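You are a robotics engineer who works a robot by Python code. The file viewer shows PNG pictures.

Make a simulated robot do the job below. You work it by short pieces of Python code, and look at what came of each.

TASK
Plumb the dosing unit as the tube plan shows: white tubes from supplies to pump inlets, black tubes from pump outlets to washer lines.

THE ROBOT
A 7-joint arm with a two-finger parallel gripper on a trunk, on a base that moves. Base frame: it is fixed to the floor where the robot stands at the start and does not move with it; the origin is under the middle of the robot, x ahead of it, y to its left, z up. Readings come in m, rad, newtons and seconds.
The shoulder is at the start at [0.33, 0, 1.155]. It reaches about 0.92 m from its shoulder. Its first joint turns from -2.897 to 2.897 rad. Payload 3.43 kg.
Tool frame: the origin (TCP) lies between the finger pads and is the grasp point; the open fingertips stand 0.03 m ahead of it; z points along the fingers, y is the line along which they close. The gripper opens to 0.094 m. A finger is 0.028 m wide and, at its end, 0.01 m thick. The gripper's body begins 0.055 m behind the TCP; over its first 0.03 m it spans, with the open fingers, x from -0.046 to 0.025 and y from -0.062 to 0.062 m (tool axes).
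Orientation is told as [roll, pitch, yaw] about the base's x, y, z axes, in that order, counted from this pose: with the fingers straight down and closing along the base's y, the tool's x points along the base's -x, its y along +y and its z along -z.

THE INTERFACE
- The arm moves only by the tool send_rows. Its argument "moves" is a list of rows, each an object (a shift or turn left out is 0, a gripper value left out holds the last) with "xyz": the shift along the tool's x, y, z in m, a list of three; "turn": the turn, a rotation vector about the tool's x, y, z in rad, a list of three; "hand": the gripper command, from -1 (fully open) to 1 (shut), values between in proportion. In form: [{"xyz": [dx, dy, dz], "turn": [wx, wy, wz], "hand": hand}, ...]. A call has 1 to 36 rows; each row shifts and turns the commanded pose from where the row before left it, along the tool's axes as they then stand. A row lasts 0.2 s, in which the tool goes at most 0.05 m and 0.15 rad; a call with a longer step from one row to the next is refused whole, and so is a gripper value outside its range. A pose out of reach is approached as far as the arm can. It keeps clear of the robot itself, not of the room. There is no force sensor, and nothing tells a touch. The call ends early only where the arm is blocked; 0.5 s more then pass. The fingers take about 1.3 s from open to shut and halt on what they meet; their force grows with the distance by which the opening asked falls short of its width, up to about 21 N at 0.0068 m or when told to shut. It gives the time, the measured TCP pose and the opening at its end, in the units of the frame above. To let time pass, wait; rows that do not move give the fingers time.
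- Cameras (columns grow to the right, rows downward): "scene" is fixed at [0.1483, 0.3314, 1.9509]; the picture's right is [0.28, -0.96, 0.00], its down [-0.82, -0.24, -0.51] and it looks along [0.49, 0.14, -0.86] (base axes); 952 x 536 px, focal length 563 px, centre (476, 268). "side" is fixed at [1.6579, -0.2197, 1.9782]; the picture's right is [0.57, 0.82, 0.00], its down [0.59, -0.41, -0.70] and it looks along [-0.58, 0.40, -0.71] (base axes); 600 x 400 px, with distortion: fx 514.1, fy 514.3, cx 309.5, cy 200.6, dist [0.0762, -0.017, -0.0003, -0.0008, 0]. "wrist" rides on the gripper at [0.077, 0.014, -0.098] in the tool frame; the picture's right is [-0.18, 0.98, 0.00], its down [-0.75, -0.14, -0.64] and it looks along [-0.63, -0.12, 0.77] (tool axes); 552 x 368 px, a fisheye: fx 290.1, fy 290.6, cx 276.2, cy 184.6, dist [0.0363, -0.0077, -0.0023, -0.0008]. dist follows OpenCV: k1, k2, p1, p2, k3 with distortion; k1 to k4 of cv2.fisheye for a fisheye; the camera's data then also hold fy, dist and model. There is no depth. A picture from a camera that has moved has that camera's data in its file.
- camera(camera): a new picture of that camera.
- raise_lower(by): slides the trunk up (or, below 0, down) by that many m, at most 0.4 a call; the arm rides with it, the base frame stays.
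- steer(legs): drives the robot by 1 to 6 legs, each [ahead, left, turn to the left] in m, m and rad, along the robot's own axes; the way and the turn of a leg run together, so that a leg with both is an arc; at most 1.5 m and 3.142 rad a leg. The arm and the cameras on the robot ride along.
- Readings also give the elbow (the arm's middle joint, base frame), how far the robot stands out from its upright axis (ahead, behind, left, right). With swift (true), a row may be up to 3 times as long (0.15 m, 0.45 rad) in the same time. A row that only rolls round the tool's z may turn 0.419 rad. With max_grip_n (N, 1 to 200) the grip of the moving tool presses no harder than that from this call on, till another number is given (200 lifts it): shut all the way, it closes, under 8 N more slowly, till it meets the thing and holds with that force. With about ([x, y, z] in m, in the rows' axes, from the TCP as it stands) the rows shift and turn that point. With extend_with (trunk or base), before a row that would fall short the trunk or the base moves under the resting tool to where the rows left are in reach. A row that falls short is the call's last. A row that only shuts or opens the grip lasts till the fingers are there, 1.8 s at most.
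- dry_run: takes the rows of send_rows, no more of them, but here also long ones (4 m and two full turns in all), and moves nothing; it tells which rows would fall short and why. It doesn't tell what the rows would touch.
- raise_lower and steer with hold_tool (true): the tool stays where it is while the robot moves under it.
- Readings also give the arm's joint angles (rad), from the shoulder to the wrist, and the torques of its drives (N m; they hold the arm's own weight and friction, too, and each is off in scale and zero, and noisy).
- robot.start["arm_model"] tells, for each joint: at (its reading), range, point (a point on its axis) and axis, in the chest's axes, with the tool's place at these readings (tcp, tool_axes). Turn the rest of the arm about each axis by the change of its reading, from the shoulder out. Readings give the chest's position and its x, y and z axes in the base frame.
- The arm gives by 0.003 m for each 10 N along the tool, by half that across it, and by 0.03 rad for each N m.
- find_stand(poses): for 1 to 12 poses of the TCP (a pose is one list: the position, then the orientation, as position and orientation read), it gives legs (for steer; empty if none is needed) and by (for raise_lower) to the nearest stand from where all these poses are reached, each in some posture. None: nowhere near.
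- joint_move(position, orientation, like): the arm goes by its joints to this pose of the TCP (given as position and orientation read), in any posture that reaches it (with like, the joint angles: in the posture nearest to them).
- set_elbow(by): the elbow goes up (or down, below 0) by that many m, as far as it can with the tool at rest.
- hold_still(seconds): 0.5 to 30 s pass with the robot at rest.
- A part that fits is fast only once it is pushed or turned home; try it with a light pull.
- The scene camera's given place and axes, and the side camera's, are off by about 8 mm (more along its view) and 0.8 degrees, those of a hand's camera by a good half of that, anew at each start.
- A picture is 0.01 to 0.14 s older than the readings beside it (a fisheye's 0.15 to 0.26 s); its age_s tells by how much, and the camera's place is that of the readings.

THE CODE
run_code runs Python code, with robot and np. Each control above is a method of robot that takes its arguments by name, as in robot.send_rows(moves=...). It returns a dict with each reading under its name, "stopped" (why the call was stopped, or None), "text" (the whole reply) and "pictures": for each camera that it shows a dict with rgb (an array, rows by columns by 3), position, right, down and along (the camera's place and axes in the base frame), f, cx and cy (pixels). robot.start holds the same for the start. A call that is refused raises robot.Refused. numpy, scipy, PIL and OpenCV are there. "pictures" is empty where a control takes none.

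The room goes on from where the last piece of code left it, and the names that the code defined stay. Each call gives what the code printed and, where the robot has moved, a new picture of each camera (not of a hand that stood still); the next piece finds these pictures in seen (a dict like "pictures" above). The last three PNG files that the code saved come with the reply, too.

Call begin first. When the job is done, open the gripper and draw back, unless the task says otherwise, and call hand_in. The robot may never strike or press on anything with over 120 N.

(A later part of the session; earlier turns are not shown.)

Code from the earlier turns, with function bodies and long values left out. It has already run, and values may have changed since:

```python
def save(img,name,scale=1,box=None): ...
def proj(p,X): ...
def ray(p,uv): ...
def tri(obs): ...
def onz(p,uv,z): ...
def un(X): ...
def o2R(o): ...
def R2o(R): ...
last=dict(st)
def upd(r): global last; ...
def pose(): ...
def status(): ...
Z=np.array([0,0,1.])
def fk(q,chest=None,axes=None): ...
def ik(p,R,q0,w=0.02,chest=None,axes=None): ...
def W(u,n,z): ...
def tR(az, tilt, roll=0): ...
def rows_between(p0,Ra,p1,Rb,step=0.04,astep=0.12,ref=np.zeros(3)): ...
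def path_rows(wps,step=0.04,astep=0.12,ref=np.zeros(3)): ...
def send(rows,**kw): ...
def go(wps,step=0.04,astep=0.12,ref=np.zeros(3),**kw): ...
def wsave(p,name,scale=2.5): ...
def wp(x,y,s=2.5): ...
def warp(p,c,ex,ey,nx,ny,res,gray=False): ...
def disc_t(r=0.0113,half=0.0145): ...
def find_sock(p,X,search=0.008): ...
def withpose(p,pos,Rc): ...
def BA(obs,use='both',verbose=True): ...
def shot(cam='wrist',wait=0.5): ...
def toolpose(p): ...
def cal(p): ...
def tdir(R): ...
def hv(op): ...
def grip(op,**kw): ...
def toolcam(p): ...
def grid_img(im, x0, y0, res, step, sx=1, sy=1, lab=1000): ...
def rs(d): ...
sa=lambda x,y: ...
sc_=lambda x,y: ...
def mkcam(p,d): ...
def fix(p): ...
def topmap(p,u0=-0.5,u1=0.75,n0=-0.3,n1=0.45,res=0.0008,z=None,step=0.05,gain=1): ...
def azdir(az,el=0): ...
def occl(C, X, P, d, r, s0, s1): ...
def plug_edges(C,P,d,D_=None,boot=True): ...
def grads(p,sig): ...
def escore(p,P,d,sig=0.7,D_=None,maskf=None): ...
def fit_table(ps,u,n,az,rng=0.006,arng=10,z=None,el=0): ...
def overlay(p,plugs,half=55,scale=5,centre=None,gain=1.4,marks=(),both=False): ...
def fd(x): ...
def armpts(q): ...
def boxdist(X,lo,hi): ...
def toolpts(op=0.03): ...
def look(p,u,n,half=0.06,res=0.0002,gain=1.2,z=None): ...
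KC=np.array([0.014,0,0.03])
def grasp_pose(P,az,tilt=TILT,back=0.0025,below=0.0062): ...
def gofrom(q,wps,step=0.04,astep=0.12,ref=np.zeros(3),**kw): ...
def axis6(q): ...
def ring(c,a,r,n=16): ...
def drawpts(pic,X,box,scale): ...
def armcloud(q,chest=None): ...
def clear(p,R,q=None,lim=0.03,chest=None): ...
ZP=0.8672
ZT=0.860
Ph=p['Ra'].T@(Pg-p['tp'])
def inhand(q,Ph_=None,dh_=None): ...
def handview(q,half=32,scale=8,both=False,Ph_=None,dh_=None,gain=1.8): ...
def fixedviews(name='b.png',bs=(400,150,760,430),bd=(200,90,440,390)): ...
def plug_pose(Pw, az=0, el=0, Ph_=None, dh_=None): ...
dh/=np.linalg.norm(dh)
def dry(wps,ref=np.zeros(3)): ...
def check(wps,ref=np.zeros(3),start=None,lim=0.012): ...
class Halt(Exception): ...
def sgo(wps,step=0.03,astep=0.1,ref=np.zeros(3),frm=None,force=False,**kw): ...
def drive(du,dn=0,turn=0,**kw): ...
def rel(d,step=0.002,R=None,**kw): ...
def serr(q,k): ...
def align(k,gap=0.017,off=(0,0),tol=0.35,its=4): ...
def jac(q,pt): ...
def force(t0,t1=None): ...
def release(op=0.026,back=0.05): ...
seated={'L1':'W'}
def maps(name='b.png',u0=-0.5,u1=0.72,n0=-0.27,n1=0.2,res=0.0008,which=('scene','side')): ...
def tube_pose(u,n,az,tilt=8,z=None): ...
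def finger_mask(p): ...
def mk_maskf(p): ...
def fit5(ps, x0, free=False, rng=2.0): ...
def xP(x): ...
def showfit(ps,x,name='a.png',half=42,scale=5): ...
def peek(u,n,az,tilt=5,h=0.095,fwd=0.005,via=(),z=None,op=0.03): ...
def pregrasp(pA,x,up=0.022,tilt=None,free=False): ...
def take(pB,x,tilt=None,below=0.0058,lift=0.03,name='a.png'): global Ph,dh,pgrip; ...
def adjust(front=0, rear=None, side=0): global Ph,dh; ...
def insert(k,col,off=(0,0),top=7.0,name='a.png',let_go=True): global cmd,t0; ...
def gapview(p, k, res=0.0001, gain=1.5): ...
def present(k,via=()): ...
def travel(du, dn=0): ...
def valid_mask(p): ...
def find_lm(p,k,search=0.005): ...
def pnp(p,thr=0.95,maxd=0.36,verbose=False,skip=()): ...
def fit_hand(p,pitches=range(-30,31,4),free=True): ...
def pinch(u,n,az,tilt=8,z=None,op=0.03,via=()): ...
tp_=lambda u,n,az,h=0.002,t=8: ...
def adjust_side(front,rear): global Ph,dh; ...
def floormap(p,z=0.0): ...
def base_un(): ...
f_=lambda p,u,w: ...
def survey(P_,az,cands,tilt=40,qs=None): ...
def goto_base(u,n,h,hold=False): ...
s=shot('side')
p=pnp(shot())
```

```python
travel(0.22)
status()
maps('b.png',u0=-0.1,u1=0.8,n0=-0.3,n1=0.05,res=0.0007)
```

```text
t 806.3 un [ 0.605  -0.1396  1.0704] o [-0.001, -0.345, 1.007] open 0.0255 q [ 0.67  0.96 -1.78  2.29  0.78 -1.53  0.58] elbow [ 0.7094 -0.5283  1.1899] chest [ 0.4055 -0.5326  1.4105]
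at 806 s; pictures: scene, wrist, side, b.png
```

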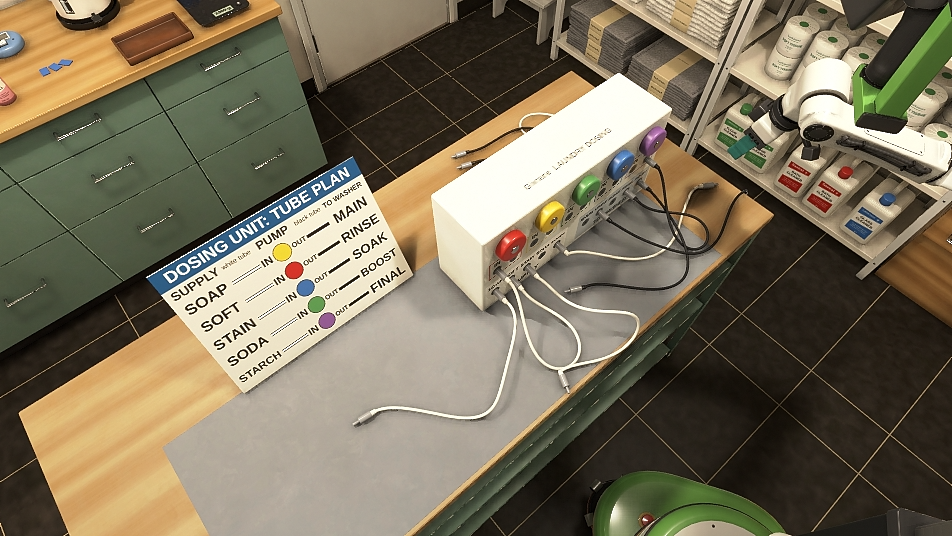

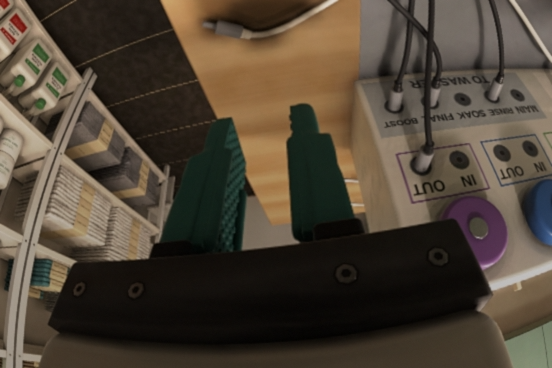

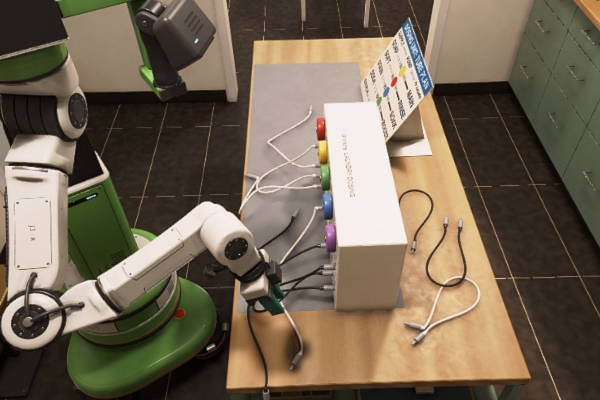

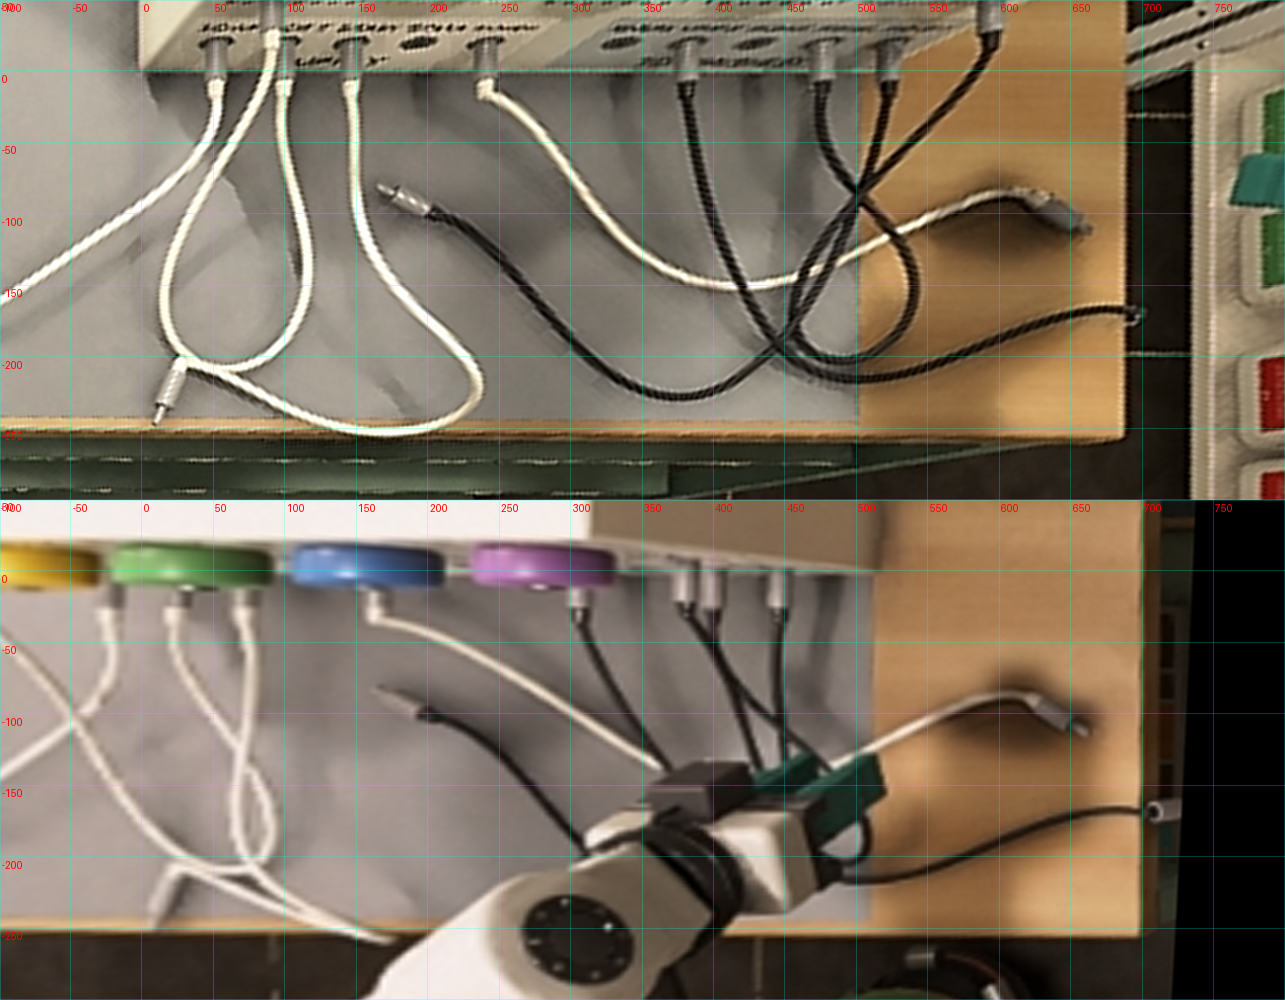

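```python
grip(0.03)
R=tR(98,8)
sgo([(W(0.63,-0.16,1.03),tR(50,10)),(W(0.655,-0.168,ZT+0.10),R)])
p=pnp(shot(),verbose=True); status()
save(look(p,0.655,-0.168,half=0.08,res=0.00025,z=ZT+0.003),'a.png')
```

```text
t 812.1 un [ 0.6564 -0.1675  0.9594] o [0.005, -0.143, 2.723] open 0.0298 q [ 0.52  1.23 -1.99  1.89  1.24 -1.26 -1.25] elbow [ 0.7494 -0.4838  1.2737] chest [ 0.4062 -0.5316  1.411 ]
at 812 s; pictures: scene, wrist, side, a.png
```

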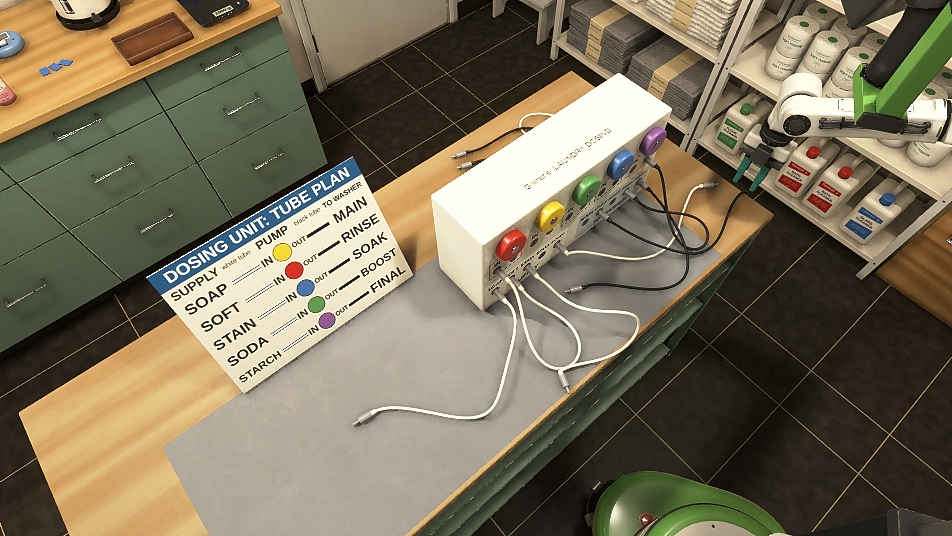

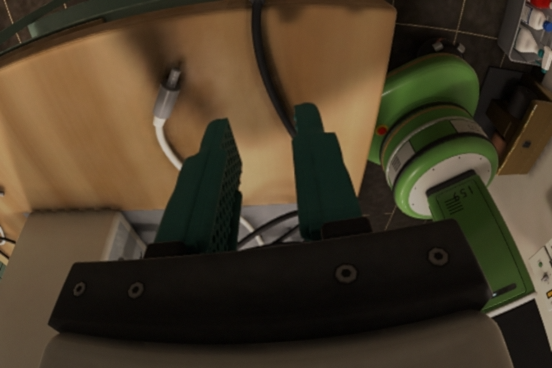

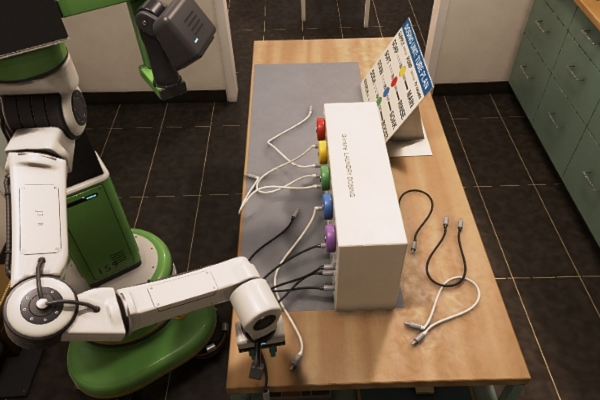

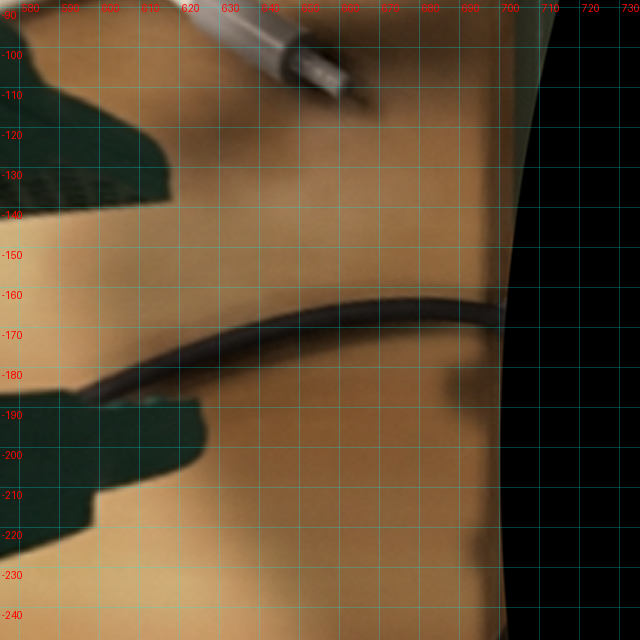

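```python
try:
    pinch(0.662,-0.1665,98)
    sgo([tp_(0.662,-0.1665,98,0.03),tp_(0.655,-0.168,98,0.07),tp_(0.60,-0.19,85,0.10)],step=0.012,astep=0.06,ref=KC)
except Halt as e: print('HALT',e)
status()
```

```text
opening 0.0051
t 821.2 un [ 0.5988 -0.19    0.9909] o [0.0, -0.137, 2.492] open 0.0051 q [ 0.58  1.21 -2.    2.14  1.14 -1.34 -0.84] elbow [ 0.7452 -0.5039  1.2648] chest [ 0.4057 -0.5322  1.4103]
at 821 s; pictures: scene, wrist, side
```

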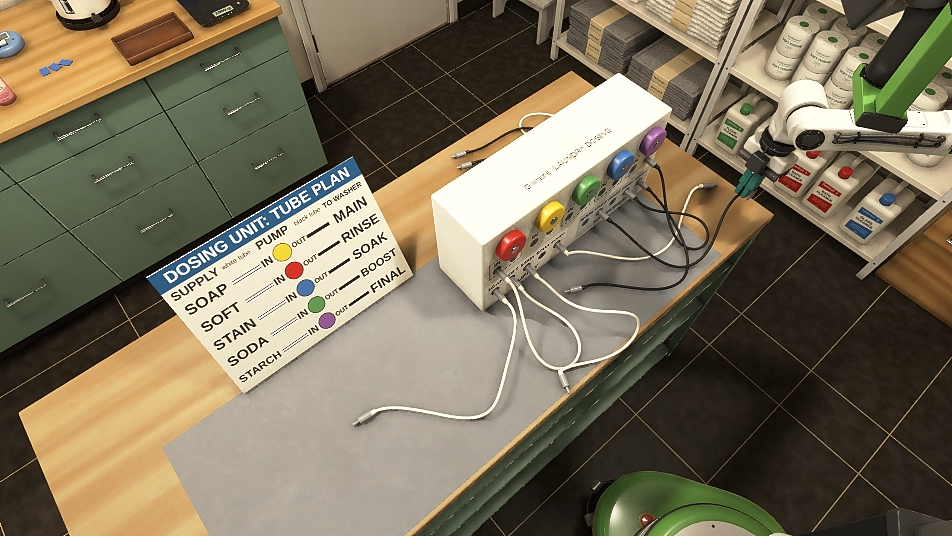

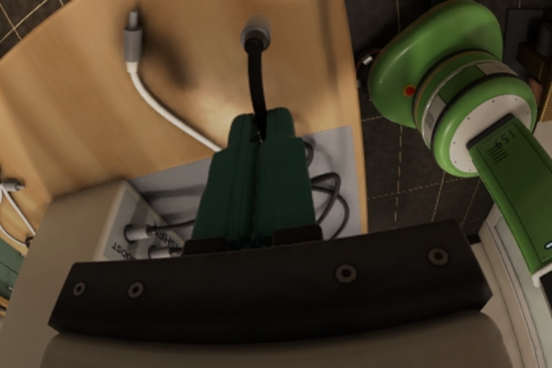

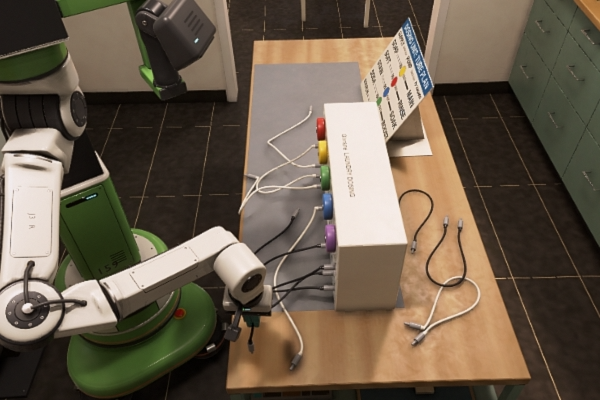

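```python
try:
    sgo([tp_(0.60,-0.22,60,0.15)],step=0.015,astep=0.08,ref=KC)
    drive(-0.17)
    c=un(np.array(last['chest position']))
    sgo([tp_(c[0]+0.195,-0.235,10,0.17)],step=0.015,astep=0.08,ref=KC)
    drive(-0.17)
    c=un(np.array(last['chest position']))
    sgo([tp_(c[0]+0.195,-0.22,-50,0.15)],step=0.015,astep=0.08,ref=KC)
except Halt as e: print('HALT',e)
status()
```

```text
t 837.6 un [ 0.2605 -0.2189  1.0422] o [0.001, -0.139, 0.134] open 0.0051 q [ 0.74  0.96 -1.92  2.38  0.76 -1.78  1.5 ] elbow [ 0.3635 -0.549   1.1879] chest [ 0.0662 -0.5311  1.4105]
at 838 s; pictures: scene, wrist, side
```

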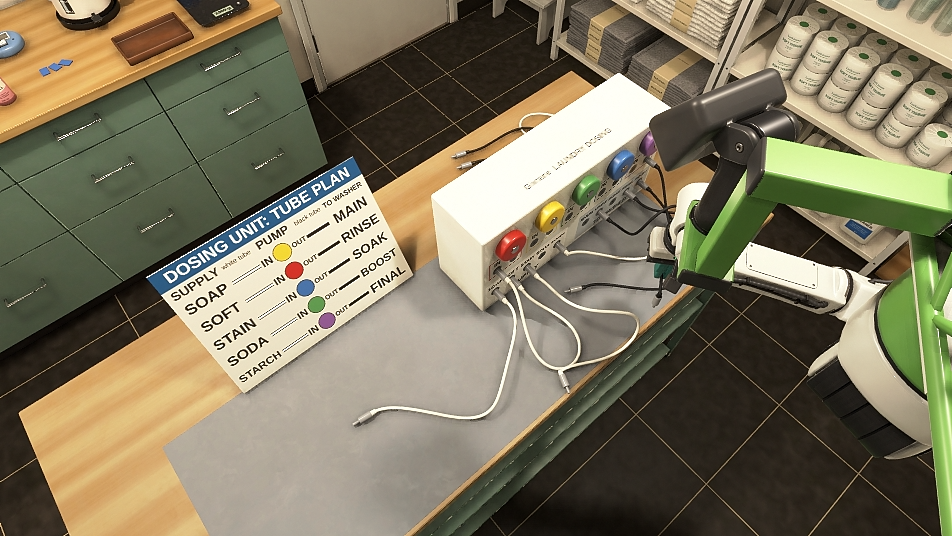

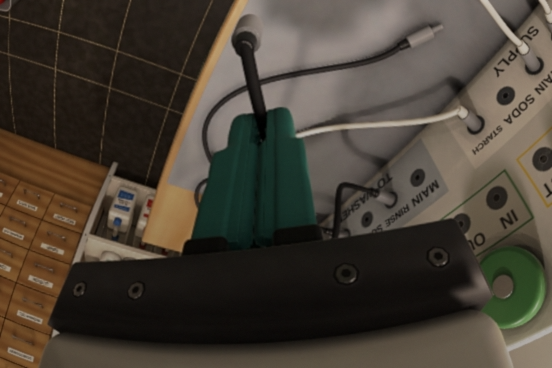

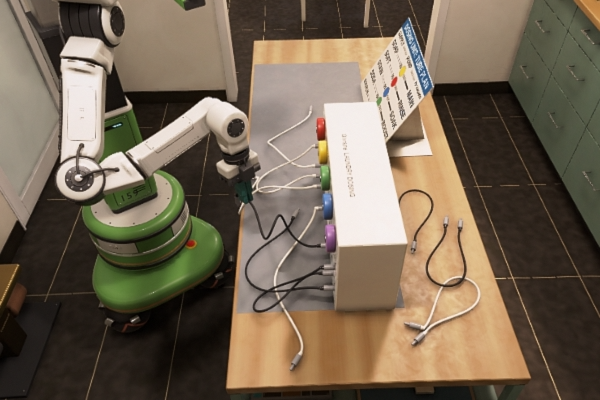

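```python
try:
    sgo([tp_(0.30,-0.20,-70,0.13)],step=0.015,astep=0.08,ref=KC)
    drive(-0.25)
    sgo([tp_(0.025,-0.185,-80,0.10)],step=0.012,astep=0.08,ref=KC)
except Halt as e: print('HALT',e)
status()
maps('b.png',u0=-0.4,u1=0.55,n0=-0.3,n1=0.05,res=0.0008)
```

```text
t 845.0 un [ 0.0282 -0.1849  0.9906] o [-0.002, -0.14, -0.389] open 0.0051 q [ 0.63  0.86 -1.88  2.13  0.69 -1.77  1.92] elbow [ 0.091  -0.5164  1.16  ] chest [-0.1842 -0.5325  1.4111]
at 845 s; pictures: scene, wrist, side, b.png
```

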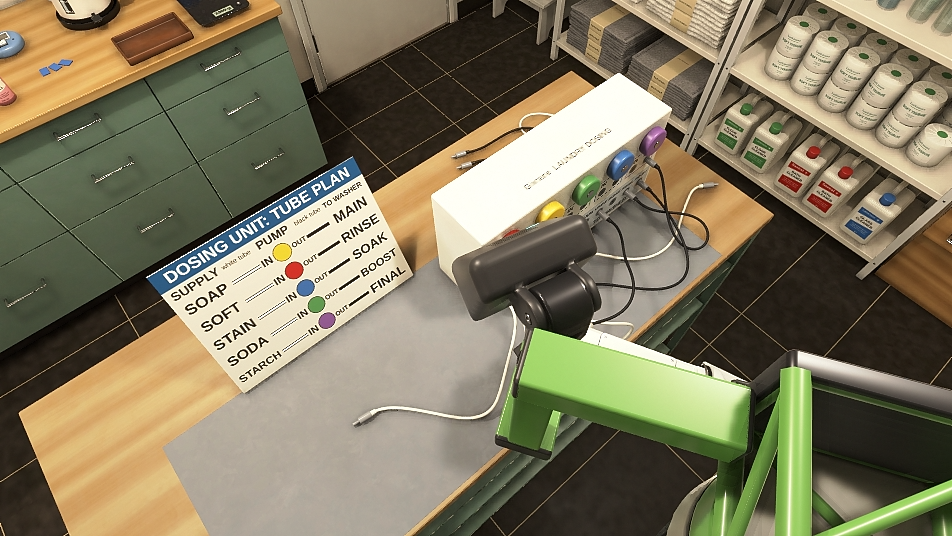

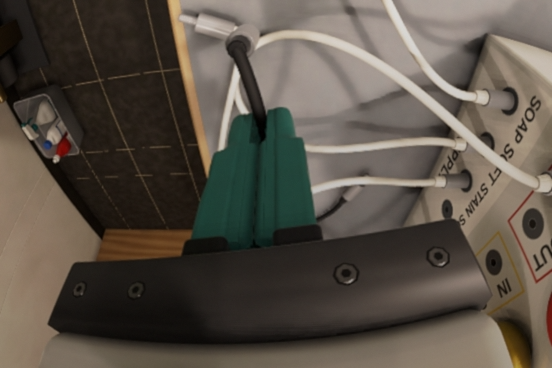

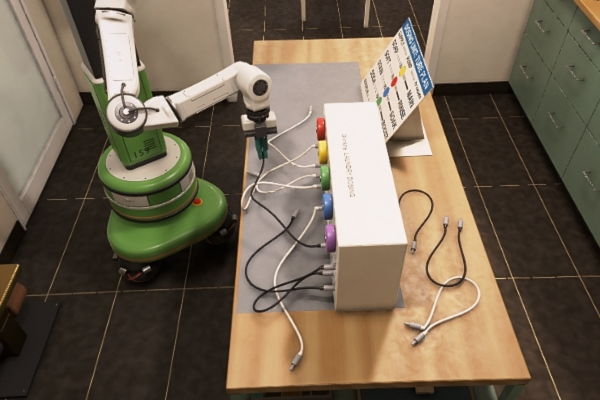

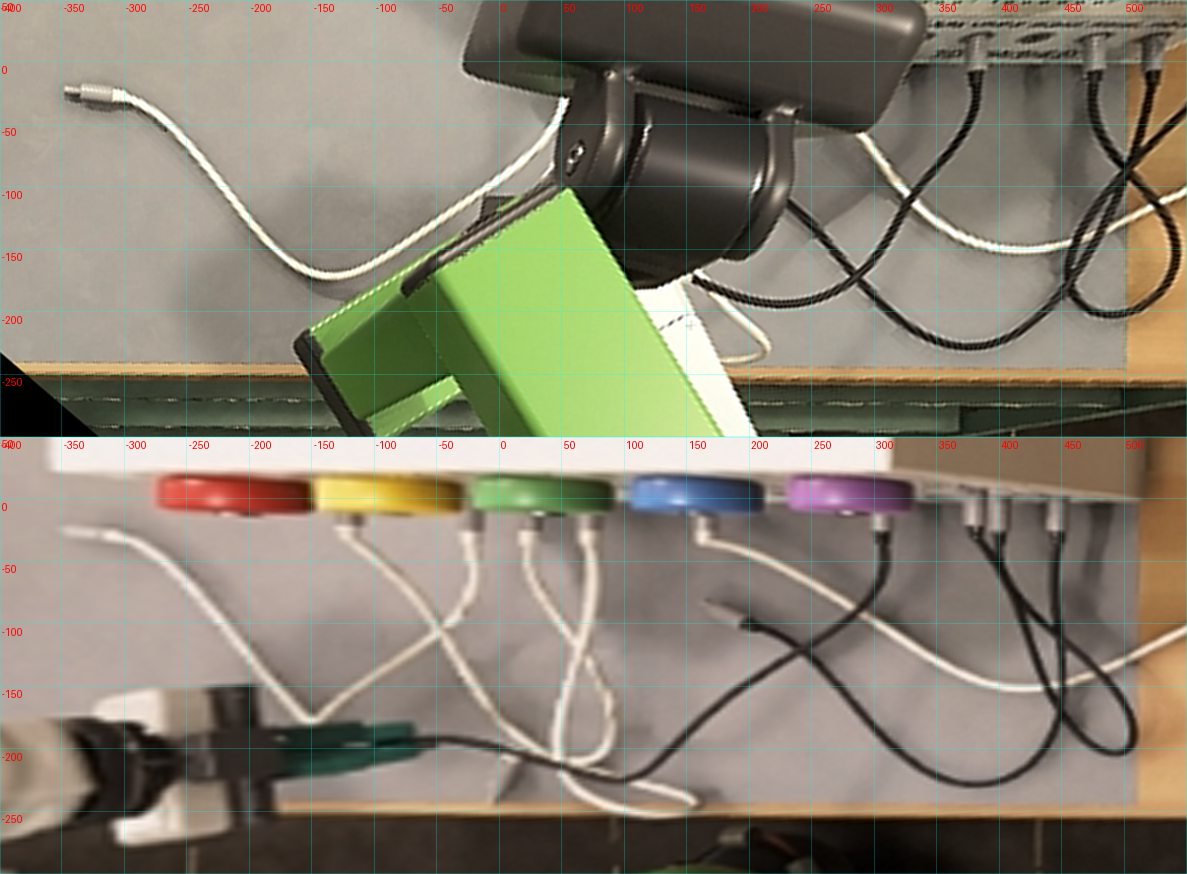

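```python
try:
    sgo([tp_(-0.015,-0.178,-90,0.10),tp_(-0.015,-0.178,-90,0.072)],step=0.008,astep=0.06,ref=KC)
    a=shot()['rgb']
    sgo([tp_(-0.002,-0.178,-90,0.055),tp_(0.012,-0.178,-90,0.035),tp_(0.016,-0.178,-90,0.022)],step=0.006,astep=0.06,ref=KC)
    b=shot()['rgb']
    save(np.hstack([a,b]),'a.png')
except Halt as e: print('HALT',e)
status()
```

```text
t 856.4 un [ 0.017  -0.1784  0.9141] o [0.0, -0.142, -0.558] open 0.0051 q [ 0.55  0.92 -2.05  1.96  0.67 -1.54  2.18] elbow [ 0.1007 -0.4975  1.1723] chest [-0.1843 -0.5327  1.4114]
at 856 s; pictures: scene, wrist, side, a.png
```

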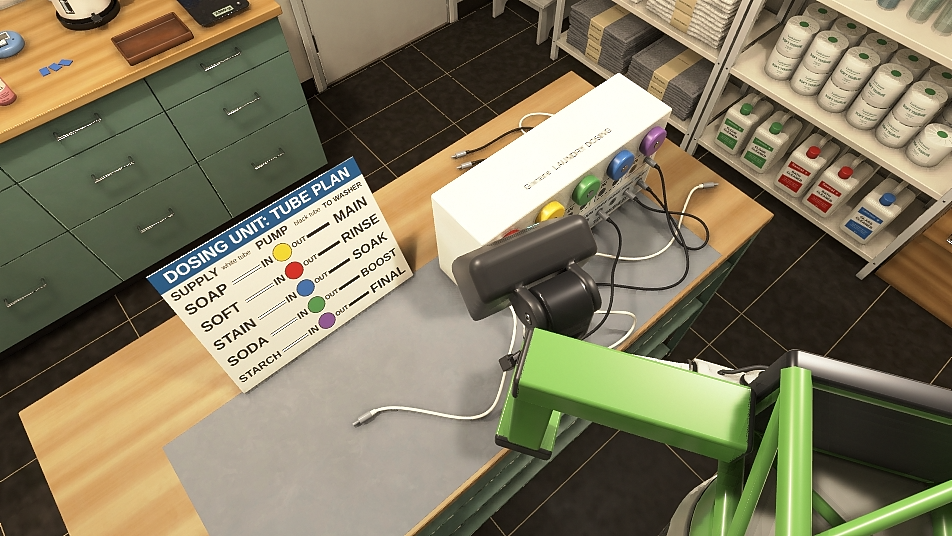

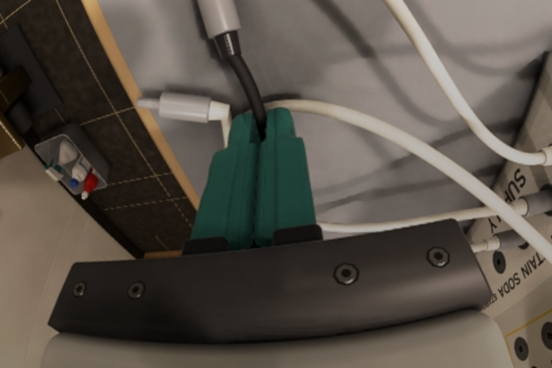

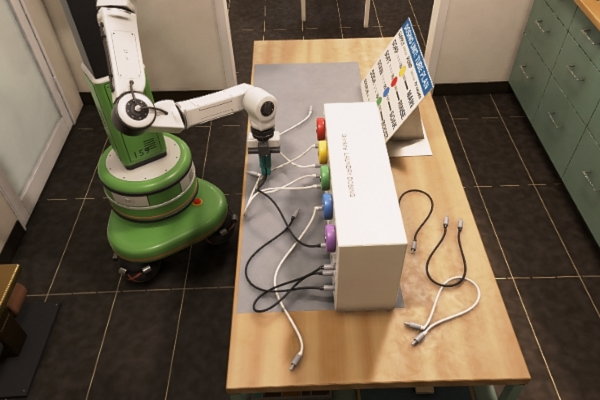

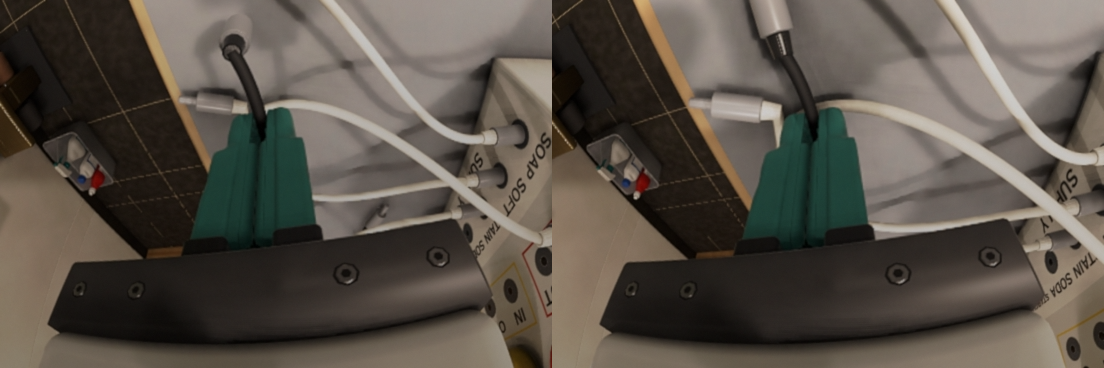

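```python
try:
    grip(0.022); rel(Z*0.09,step=0.012)
    grip(0.03)
    sgo([(W(0.0,-0.18,1.02),tR(-30,5)),(W(0.0,-0.18,1.02),tR(40,5))])
    pA=peek(-0.035,-0.185,90)
    save(look(pA,-0.03,-0.185,half=0.07,res=0.0002),'a.png')
except Halt as e: print('HALT',e)
status()
```

```text
t 868.0 un [-0.0406 -0.1853  0.9635] o [0.001, -0.086, 2.578] open 0.0299 q [ 0.3   1.46 -2.29  2.15  1.09 -0.99 -0.58] elbow [ 0.16   -0.4142  1.3474] chest [-0.1854 -0.5327  1.4116]
at 868 s; pictures: scene, wrist, side, a.png
```

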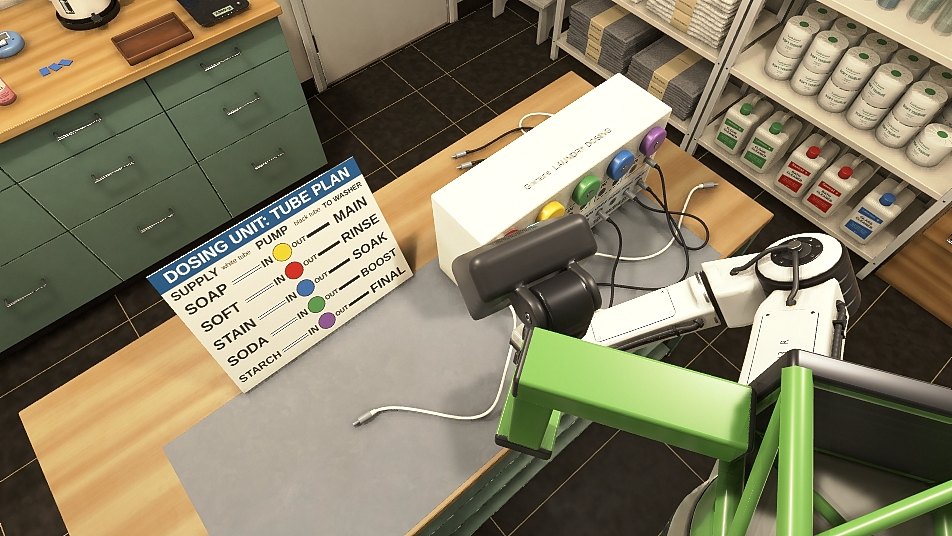

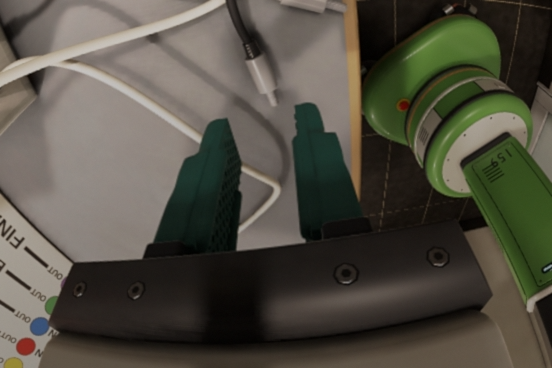

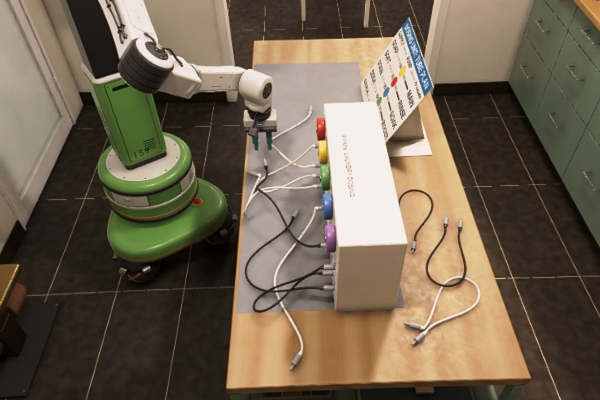

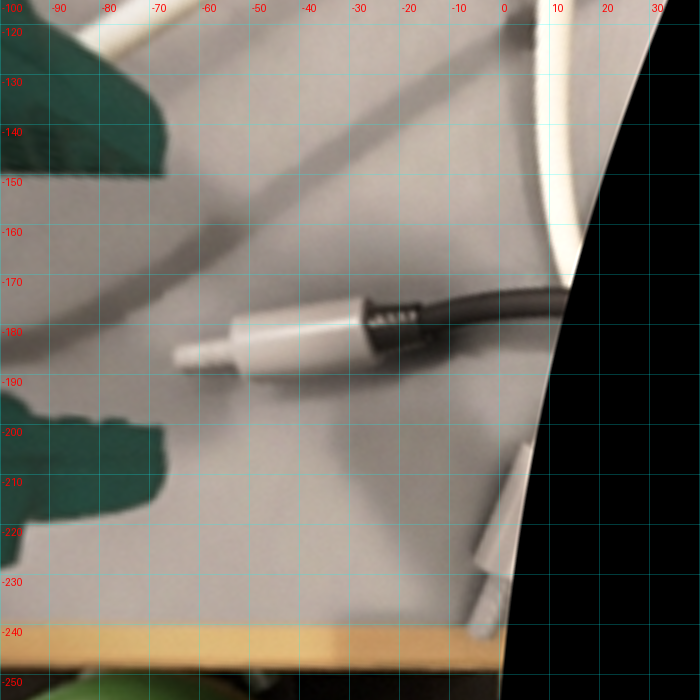

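```python
try:
    f=fit_table([pA],-0.053,-0.185,98,0.004,8); print(f)
    pB,x=pregrasp(pA,[f[0]*1000,f[1]*1000,ZP*1000,f[2],0])
except Halt as e: print('HALT',e)
status()
```

```text
(np.float64(-0.05056986336006284), np.float64(-0.18462592758357704), np.float64(97.63774551681533), np.float64(0.1700018633476903))
fit2 [ -50.3 -185.5  867.9   97.7    0.3] 0.158
t 870.5 un [-0.0182 -0.1805  0.9153] o [-0.002, -0.696, 2.717] open 0.0299 q [ 0.39  1.23 -2.08  1.63  1.95 -1.05 -1.68] elbow [ 0.1472 -0.4408  1.2712] chest [-0.1853 -0.5327  1.4114]
at 870 s; pictures: scene, wrist, side, a.png
```

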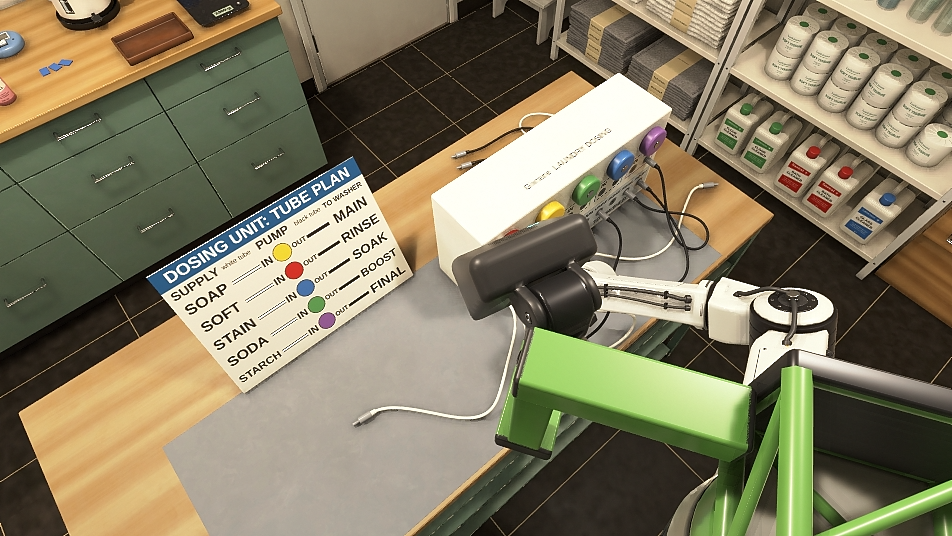

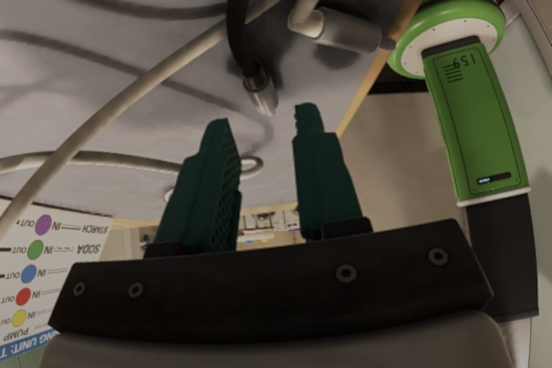

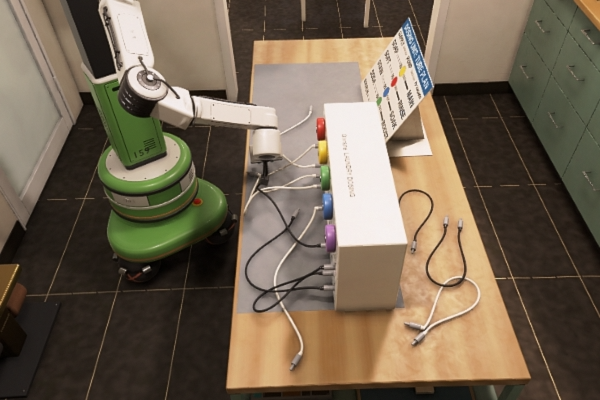

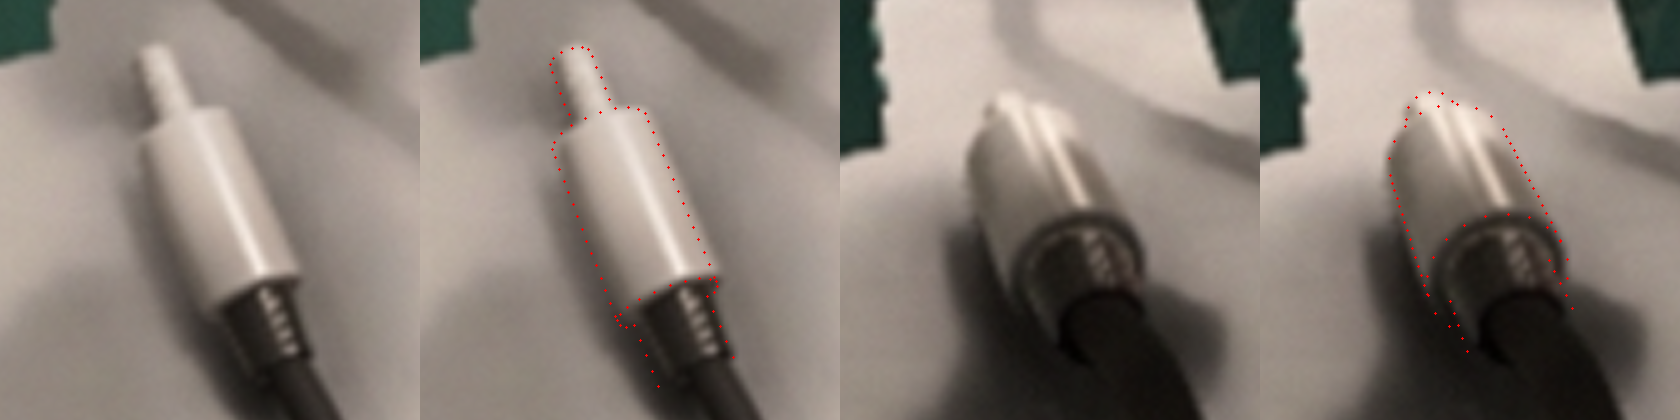

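```python
try:
    x[2]=867.4
    p=take(pB,x,below=0.0062,name='b.png')
    sgo([plug_pose(W(-0.03,-0.17,0.95),85),plug_pose(W(0.0,-0.14,1.0),50),plug_pose(W(0.03,-0.11,1.015),10)],step=0.015,astep=0.07,ref=Ph)
    drive(0.08)
    p=present('U2')
except Halt as e: print('HALT',e)
status()
```

```text
Ph [-0.0085  0.0011  0.0406] dh [-0.7703 -0.0026  0.6377]
opening 0.0122
pnp 13 [-0.2 -0.4  0.5 -0.1 -0.2 -0. ] rms 0.03
t 884.3 un [ 0.08   -0.0581  1.0216] o [0.003, -0.696, 1.009] open 0.0127 q [ 0.61  0.93 -1.97  2.06  0.41 -1.    0.69] elbow [ 0.185  -0.5158  1.1748] chest [-0.1059 -0.5316  1.4098]
t 884.3 un [ 0.08   -0.0581  1.0216] o [0.003, -0.696, 1.009] open 0.0127 q [ 0.61  0.93 -1.97  2.06  0.41 -1.    0.69] elbow [ 0.185  -0.5158  1.1748] chest [-0.1059 -0.5316  1.4098]
at 884 s; pictures: scene, wrist, side, b.png, a.png
```

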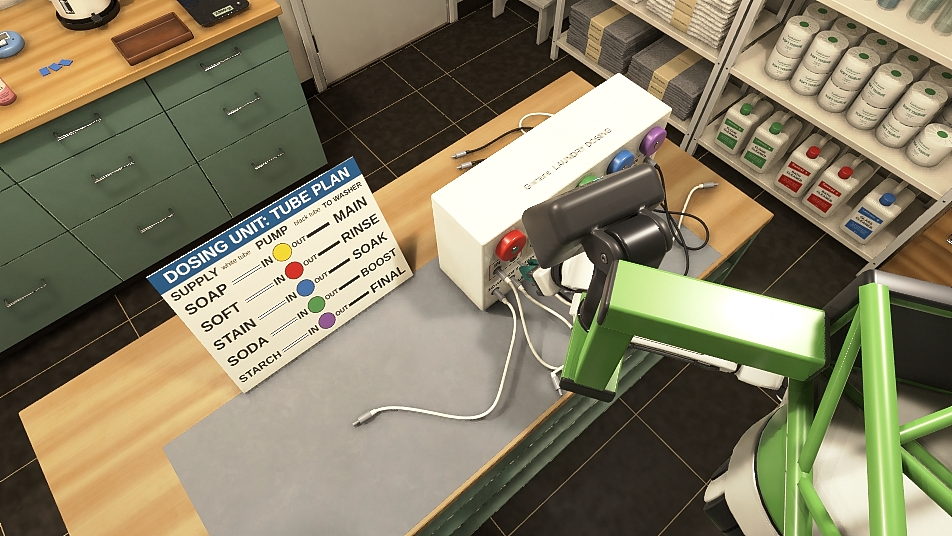

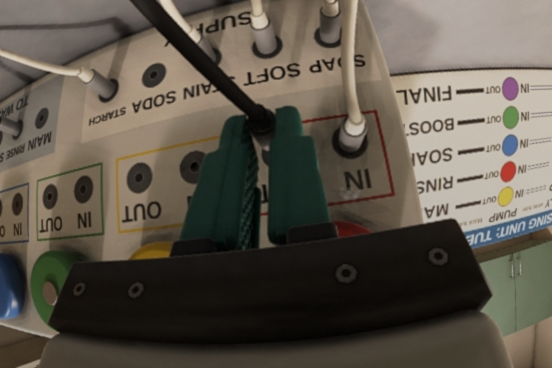

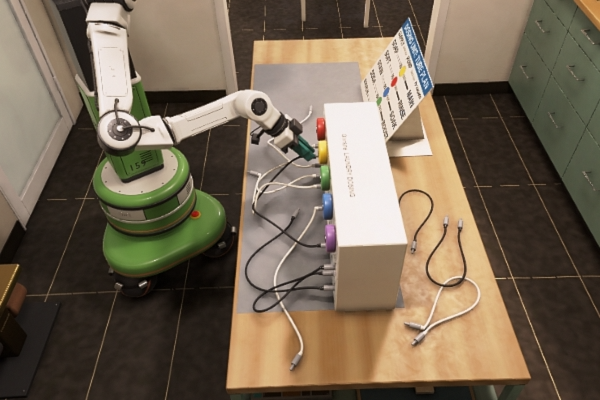

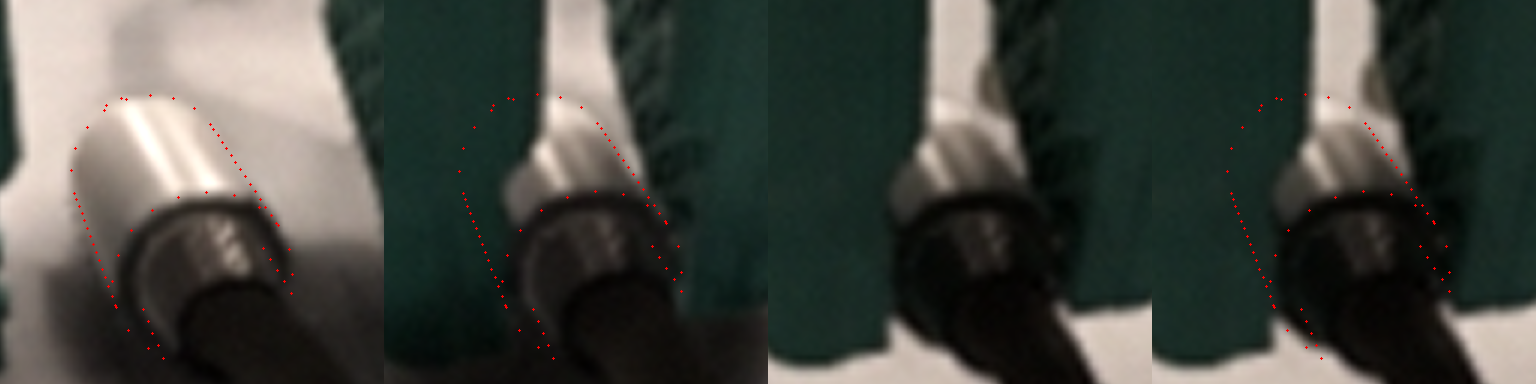

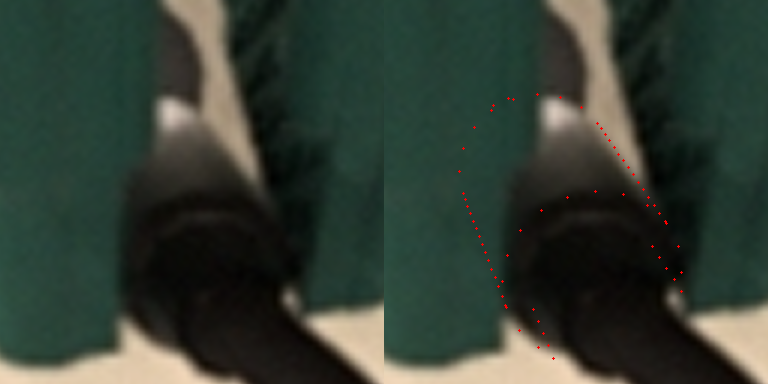

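```python
adjust(-0.4,-1.2); adjust_side(1.4,-0.8)
p=pnp(shot()); save(handview(p,both=True,gain=1.7,scale=6),'b.png')
try:
    insert('U2','B')
except Halt as e:
    print('HALT',e)
status()
```

```text
Ph [-0.0083  0.0007  0.0408] pitch change -0.3
 align U2 [  0.2  -26.06  -0.53] ang 2.47 n 13
 align U2 [  0.23 -16.88  -0.07] ang 0.23 n 12
 cmd -6.0 meas [-1.1 -7.2 -0.2] 10 0.0127 F [2.9 2.6 0.7]
 cmd 1.0 meas [-1.1 -3.5 -0.6] 10 0.0127 F [ 1.8 14.3 -1.9]
 cmd 5.0 meas [-1.  -0.6 -0.7] 11 0.0127 F [ 1.6 16.1 -0.9]
 cmd 7.0 meas [-1.  -0.5 -0.8] 11 0.0127 F [ 3.2 21.8 -1.9]
 cmd -2.0 meas [-1.  -0.6 -0.5] 11 0.0127 F [ 1.9 -1.3 -0.7]
 cmd -3.2 meas [-1.  -0.7 -0.5] 11 0.0127 F [ 2.  -5.9 -0.4]
SEATED U2 {'L1': 'W', 'L5': 'W', 'L10': 'B', 'L9': 'B', 'U10': 'B', 'L2': 'W', 'U1': 'W', 'L3': 'W', 'L7': 'B', 'U2': 'B'}
t 898.5 un [ 0.077  -0.0767  1.0982] o [0.001, -0.694, 0.963] open 0.0266 q [ 0.62  1.   -1.87  2.26  0.48 -1.2   0.76] elbow [ 0.2009 -0.515   1.1998] chest [-0.105  -0.5315  1.4092]
at 899 s; pictures: scene, wrist, side, b.png, a.png
```

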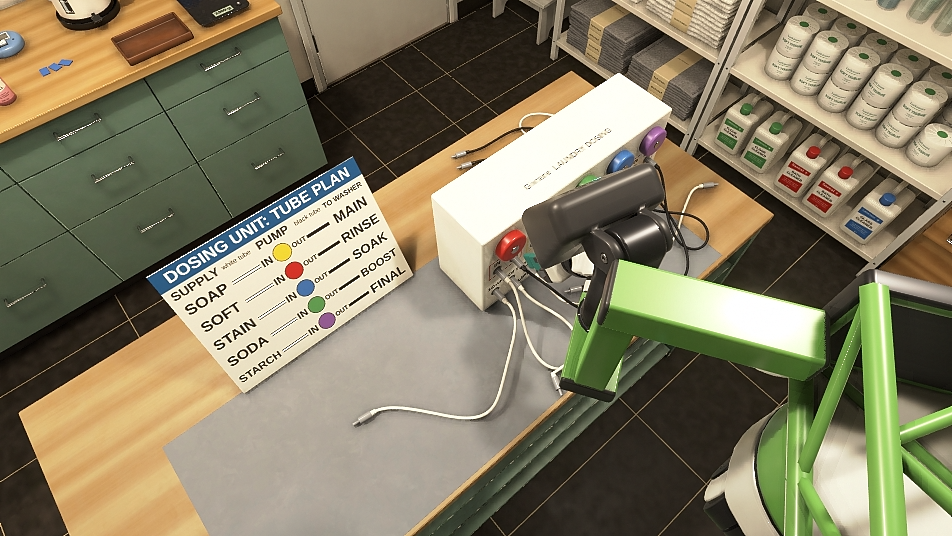

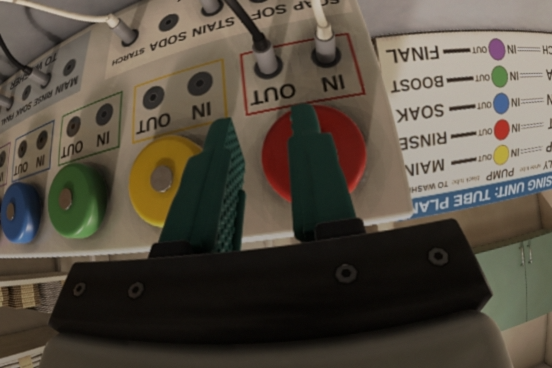

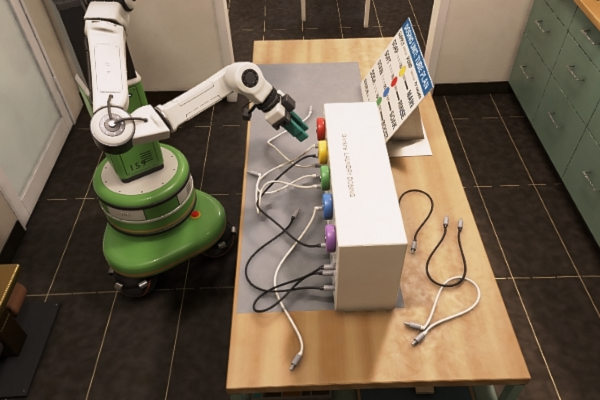

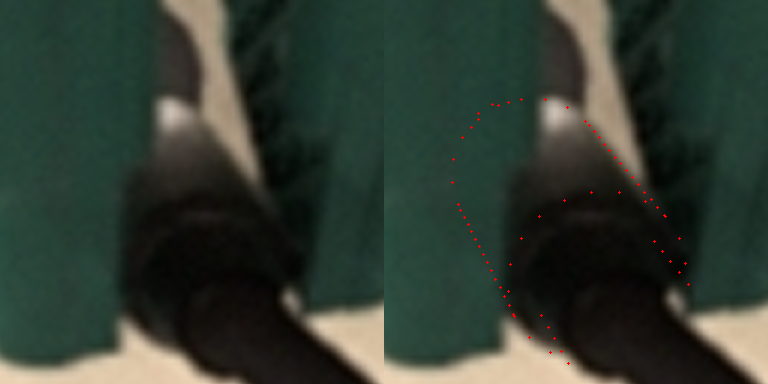

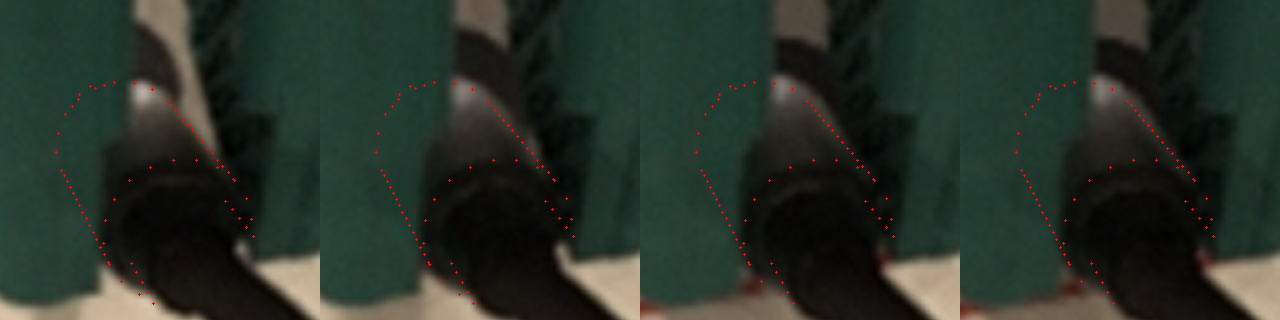

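```python
print(base_un())
c=un(np.array(last['chest position']))
try:
    sgo([(W(c[0]+0.22,-0.13,1.12),tR(0,25)),(W(c[0]+0.33,-0.12,1.25),tR(0,20))])
except Halt as e: print('HALT',e)
status()
```

```text
[-0.3872 -0.7099 -0.1146]
t 900.7 un [ 0.2241 -0.1191  1.2504] o [0.0, -0.348, 1.011] open 0.0266 q [ 0.64  1.46 -1.43  2.08  1.4  -1.43  0.42] elbow [ 0.2675 -0.5241  1.3772] chest [-0.107  -0.5335  1.4122]
at 901 s; pictures: scene, wrist, side
```

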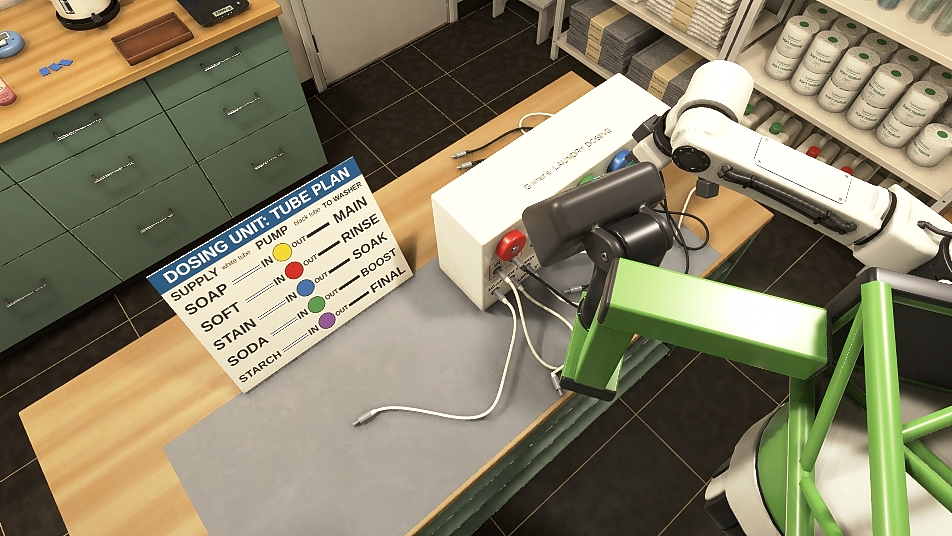

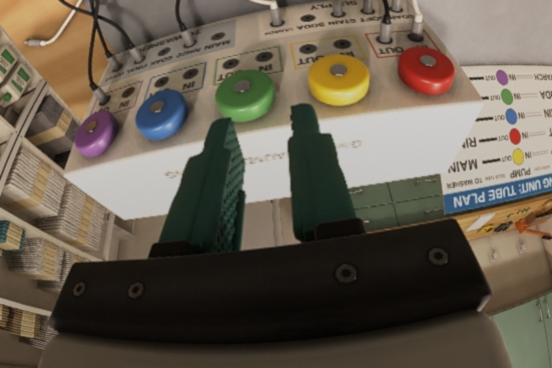

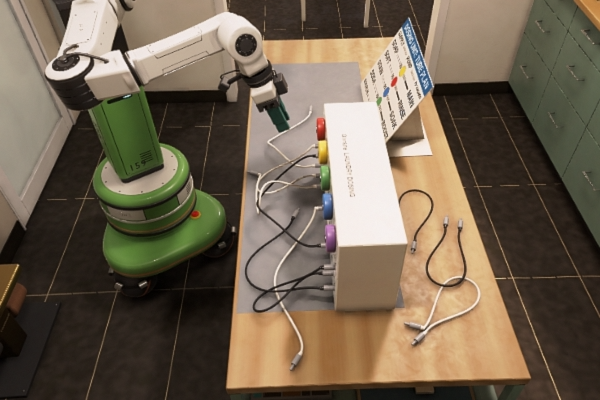

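```python
try:
    goto_base(0.56,-0.71,0); goto_base(0.67,-0.63,40); goto_base(0.71,-0.58,57)
except Halt as e: print('HALT',e)
status(); print(base_un())
maps('b.png',u0=0.0,u1=0.75,n0=0.1,n1=0.45,res=0.0006,which=('side',))
```

```text
t 912.4 un [0.5499 0.253  1.25  ] o [-0.003, -0.347, 2.008] open 0.0266 q [ 0.64  1.46 -1.43  2.08  1.4  -1.43  0.42] elbow [0.9114 0.0653 1.3791] chest [ 0.7195 -0.249   1.4137]
[ 0.714  -0.5837 57.1812]
at 912 s; pictures: scene, wrist, side, b.png
```

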